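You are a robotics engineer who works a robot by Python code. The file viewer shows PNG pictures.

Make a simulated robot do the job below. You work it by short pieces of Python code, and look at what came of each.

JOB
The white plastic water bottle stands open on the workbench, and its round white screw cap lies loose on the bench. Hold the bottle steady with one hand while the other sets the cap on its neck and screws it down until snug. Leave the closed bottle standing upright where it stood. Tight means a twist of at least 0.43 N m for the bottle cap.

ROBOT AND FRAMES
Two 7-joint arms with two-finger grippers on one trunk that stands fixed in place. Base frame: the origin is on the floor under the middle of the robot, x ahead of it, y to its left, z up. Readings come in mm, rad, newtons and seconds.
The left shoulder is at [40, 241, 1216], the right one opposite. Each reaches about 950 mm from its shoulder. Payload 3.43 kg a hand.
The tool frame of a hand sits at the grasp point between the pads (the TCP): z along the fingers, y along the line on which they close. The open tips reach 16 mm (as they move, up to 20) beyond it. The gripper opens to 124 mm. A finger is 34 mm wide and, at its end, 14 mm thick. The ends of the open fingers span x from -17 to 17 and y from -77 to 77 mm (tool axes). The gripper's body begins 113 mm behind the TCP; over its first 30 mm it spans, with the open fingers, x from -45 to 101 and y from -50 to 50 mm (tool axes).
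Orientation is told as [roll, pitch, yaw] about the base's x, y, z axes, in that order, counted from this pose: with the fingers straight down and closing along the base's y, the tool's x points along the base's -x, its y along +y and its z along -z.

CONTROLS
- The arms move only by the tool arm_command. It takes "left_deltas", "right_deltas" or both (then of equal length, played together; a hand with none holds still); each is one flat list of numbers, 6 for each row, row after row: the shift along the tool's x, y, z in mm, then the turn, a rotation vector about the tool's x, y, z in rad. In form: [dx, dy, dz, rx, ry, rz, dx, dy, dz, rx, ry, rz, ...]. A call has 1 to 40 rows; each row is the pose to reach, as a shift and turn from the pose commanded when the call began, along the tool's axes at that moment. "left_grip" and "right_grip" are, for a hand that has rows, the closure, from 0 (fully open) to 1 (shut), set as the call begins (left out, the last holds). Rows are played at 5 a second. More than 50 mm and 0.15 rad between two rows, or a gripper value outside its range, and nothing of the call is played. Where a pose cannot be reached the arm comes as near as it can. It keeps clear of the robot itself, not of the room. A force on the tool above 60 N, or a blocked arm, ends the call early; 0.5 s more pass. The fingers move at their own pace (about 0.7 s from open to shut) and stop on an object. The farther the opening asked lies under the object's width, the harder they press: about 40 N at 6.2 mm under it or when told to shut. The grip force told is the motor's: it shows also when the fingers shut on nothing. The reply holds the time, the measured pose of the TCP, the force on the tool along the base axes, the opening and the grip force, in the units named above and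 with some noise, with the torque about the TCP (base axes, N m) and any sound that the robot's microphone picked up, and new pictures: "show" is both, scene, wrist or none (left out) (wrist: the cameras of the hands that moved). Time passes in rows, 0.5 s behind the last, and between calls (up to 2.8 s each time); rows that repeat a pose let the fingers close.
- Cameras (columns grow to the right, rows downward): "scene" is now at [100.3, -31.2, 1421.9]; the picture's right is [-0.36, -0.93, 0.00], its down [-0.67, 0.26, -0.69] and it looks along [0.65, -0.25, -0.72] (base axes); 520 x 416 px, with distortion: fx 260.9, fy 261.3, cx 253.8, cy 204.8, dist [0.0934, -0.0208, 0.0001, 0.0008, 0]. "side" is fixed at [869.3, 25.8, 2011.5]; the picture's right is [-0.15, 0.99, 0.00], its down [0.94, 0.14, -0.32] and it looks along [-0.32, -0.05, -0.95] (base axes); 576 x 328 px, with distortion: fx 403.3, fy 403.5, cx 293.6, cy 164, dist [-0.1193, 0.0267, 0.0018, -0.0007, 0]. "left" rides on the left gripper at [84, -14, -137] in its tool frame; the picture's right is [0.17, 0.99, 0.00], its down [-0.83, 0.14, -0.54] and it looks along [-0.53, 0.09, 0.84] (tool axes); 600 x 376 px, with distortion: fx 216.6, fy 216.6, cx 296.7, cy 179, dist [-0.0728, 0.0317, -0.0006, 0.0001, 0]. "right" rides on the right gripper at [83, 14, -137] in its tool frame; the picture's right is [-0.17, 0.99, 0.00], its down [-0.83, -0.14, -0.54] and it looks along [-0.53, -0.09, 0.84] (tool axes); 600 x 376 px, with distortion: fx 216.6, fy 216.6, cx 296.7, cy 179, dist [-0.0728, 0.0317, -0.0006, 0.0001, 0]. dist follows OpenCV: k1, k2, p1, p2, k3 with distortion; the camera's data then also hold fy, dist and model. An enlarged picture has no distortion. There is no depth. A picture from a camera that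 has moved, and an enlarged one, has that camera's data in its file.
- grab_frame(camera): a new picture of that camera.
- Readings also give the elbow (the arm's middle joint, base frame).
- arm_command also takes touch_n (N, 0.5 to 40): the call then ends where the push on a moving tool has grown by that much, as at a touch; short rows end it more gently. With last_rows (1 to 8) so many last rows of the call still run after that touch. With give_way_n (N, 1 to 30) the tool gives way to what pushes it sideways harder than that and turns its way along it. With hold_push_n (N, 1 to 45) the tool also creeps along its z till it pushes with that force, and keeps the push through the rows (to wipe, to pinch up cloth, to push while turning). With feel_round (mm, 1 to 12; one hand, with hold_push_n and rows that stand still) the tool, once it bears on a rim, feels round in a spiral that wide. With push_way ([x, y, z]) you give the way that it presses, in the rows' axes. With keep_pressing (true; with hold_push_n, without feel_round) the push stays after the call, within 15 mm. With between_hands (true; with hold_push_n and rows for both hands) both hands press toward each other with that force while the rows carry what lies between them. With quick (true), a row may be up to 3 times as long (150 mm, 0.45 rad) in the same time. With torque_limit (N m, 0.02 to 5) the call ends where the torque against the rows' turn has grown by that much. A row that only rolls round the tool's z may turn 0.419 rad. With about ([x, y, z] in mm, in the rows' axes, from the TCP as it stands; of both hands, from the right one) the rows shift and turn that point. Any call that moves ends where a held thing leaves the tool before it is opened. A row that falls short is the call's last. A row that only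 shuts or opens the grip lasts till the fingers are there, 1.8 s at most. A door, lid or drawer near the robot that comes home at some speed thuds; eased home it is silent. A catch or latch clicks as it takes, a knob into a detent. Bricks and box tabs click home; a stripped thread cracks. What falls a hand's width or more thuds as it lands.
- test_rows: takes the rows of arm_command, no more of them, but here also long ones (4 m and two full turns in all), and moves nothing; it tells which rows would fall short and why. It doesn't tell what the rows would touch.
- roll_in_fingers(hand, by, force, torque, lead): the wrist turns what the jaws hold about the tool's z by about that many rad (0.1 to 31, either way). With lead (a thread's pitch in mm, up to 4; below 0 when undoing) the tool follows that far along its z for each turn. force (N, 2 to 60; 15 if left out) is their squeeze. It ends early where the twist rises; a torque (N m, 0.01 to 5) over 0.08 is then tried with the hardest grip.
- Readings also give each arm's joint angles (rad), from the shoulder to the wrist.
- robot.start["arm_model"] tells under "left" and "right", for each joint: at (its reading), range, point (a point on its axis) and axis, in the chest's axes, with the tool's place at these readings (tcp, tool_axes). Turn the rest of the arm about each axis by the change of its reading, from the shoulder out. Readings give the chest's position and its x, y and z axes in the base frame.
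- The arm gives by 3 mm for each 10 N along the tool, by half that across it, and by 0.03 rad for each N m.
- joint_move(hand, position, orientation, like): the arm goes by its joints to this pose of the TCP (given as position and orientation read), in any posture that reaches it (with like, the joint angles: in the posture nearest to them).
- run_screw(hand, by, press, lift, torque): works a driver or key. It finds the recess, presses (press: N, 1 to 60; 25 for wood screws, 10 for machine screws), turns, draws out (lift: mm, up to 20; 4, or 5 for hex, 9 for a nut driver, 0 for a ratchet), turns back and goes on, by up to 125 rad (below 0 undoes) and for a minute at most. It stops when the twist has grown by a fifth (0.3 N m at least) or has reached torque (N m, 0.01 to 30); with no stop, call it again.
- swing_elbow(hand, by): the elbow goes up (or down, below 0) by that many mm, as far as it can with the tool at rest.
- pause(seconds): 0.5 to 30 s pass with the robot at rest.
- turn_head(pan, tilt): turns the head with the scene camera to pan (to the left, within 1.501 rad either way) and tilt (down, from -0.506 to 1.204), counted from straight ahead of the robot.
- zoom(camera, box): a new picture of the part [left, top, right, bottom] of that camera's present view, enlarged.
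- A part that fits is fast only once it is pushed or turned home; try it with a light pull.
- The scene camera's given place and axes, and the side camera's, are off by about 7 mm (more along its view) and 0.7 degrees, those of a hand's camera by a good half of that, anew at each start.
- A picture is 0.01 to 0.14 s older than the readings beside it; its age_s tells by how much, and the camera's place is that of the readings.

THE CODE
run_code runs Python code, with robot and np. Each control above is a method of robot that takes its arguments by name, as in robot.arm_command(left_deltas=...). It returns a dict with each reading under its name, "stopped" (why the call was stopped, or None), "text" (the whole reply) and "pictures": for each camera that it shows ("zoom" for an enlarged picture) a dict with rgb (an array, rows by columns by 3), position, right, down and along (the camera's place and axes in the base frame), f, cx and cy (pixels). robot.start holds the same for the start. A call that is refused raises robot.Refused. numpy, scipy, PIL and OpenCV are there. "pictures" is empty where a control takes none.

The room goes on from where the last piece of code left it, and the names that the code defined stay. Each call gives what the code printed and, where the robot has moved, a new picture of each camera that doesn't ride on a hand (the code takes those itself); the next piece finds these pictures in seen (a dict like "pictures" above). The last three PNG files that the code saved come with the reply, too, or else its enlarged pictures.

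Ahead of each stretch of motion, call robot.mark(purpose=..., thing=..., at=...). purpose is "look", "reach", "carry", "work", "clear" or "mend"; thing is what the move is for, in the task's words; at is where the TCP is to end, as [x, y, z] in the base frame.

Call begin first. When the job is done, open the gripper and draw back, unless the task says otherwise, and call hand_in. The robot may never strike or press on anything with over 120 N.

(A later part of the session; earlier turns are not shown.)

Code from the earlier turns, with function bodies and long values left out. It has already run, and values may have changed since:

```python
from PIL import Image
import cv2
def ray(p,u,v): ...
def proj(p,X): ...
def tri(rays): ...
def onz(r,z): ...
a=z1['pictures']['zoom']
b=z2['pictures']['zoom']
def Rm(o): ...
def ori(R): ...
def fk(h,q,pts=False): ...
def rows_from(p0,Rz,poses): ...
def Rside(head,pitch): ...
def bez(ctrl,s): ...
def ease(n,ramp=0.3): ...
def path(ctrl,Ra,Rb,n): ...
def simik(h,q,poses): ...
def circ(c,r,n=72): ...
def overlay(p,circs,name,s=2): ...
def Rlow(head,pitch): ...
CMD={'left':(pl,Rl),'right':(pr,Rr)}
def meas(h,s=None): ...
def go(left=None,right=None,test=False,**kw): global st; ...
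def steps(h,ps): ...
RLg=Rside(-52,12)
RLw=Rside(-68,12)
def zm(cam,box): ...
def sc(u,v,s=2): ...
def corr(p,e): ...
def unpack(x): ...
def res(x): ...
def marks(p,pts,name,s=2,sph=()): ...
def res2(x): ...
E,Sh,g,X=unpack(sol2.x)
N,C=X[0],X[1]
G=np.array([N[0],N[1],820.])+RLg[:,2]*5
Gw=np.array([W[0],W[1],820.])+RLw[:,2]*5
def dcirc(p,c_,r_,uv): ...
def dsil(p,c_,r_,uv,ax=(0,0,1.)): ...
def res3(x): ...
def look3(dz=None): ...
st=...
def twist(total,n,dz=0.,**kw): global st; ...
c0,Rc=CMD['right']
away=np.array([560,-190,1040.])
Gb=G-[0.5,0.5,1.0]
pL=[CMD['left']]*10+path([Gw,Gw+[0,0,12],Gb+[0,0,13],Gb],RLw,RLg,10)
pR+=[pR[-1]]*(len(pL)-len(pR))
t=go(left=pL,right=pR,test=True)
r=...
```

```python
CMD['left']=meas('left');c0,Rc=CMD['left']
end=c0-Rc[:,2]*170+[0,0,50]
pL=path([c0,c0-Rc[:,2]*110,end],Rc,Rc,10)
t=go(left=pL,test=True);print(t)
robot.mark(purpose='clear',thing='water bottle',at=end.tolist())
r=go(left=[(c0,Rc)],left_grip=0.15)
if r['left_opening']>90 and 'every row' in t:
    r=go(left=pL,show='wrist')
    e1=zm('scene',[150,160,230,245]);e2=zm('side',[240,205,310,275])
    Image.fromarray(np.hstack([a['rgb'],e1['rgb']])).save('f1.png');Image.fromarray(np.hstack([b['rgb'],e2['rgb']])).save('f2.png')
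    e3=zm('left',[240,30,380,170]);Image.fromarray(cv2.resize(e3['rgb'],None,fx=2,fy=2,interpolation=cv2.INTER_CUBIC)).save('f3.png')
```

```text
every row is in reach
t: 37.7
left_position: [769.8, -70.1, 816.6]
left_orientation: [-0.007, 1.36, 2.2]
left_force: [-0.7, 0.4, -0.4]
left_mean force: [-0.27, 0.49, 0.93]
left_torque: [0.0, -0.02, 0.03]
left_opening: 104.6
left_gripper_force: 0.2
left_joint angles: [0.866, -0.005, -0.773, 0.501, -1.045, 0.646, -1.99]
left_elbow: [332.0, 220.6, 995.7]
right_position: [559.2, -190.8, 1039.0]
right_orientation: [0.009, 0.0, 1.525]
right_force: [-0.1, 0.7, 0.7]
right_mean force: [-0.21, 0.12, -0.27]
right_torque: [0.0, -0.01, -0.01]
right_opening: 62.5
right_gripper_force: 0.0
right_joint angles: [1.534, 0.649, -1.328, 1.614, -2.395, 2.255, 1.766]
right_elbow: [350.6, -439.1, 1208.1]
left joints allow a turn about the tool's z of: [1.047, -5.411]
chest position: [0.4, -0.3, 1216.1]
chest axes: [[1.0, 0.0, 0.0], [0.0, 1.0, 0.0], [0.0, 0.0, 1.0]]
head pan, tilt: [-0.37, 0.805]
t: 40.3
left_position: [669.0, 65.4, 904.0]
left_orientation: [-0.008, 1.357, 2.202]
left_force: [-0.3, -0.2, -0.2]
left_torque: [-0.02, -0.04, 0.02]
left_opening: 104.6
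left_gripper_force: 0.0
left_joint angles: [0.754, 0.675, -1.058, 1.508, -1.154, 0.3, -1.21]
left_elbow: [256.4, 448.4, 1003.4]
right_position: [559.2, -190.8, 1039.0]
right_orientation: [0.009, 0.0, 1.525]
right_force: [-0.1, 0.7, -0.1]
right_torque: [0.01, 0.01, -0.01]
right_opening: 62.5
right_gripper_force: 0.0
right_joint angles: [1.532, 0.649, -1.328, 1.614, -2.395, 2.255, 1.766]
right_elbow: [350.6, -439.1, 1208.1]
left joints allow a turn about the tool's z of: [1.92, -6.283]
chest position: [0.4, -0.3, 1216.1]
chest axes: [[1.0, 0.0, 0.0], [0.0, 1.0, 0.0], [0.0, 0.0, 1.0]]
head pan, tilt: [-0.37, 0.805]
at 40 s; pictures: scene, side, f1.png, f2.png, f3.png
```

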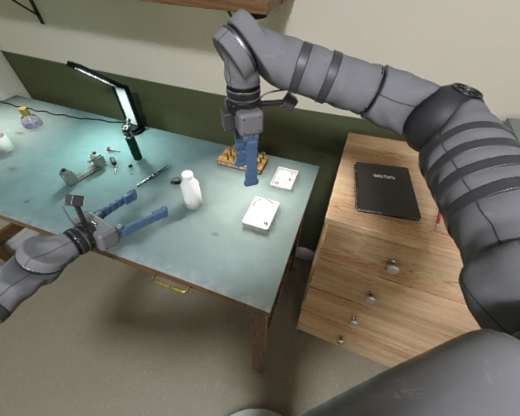

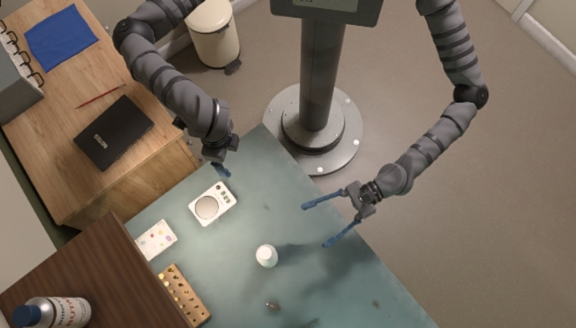

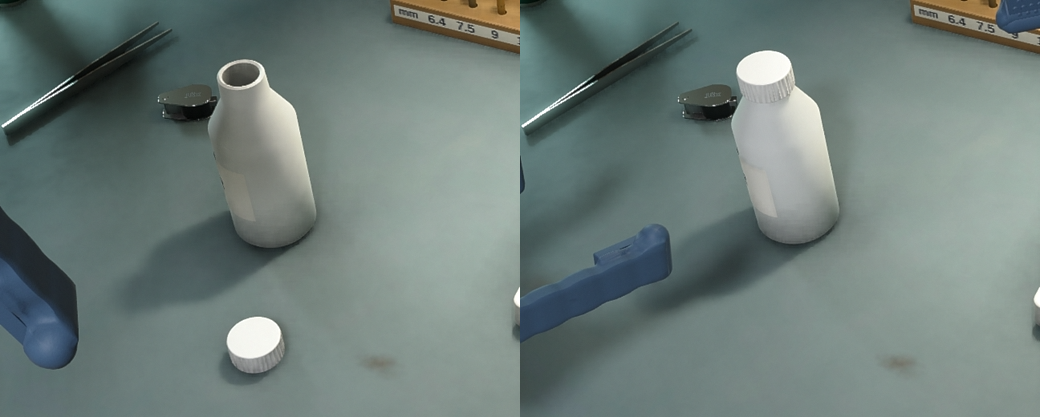

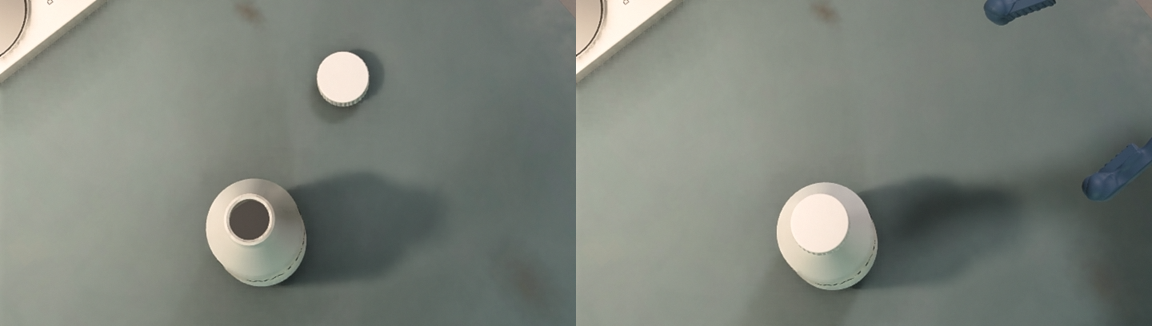

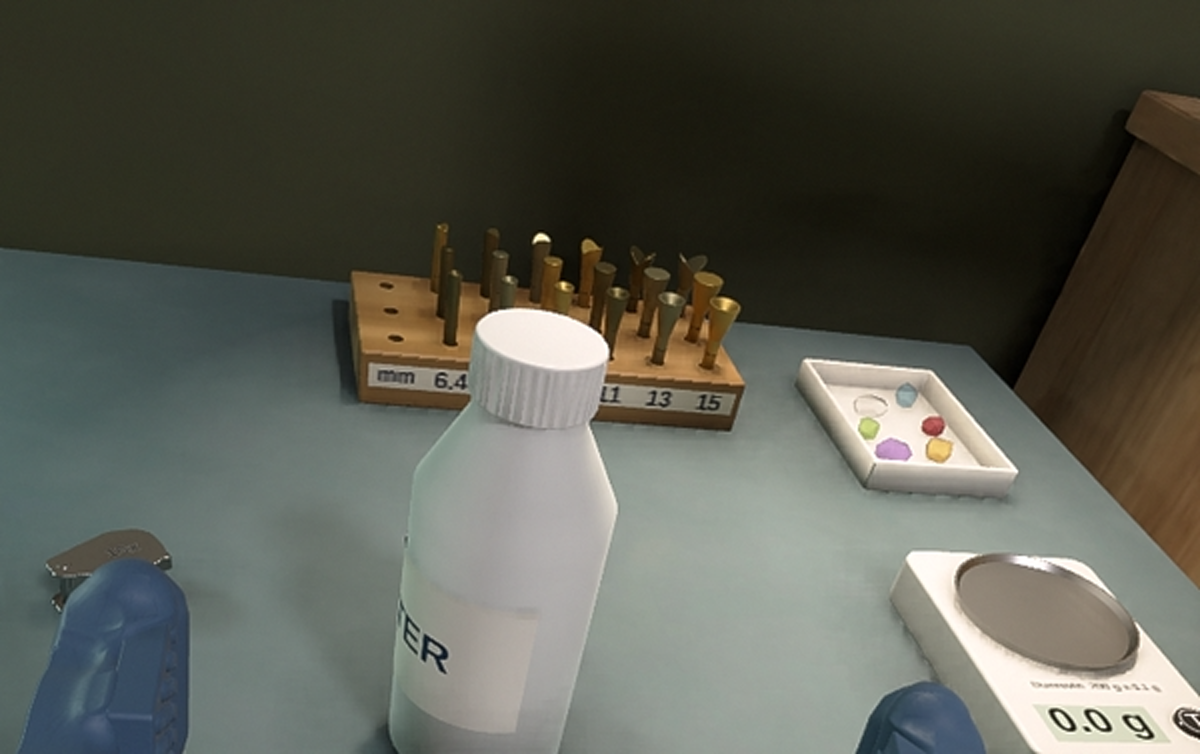

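Request:
hand_in()

```text
Handed in.
```

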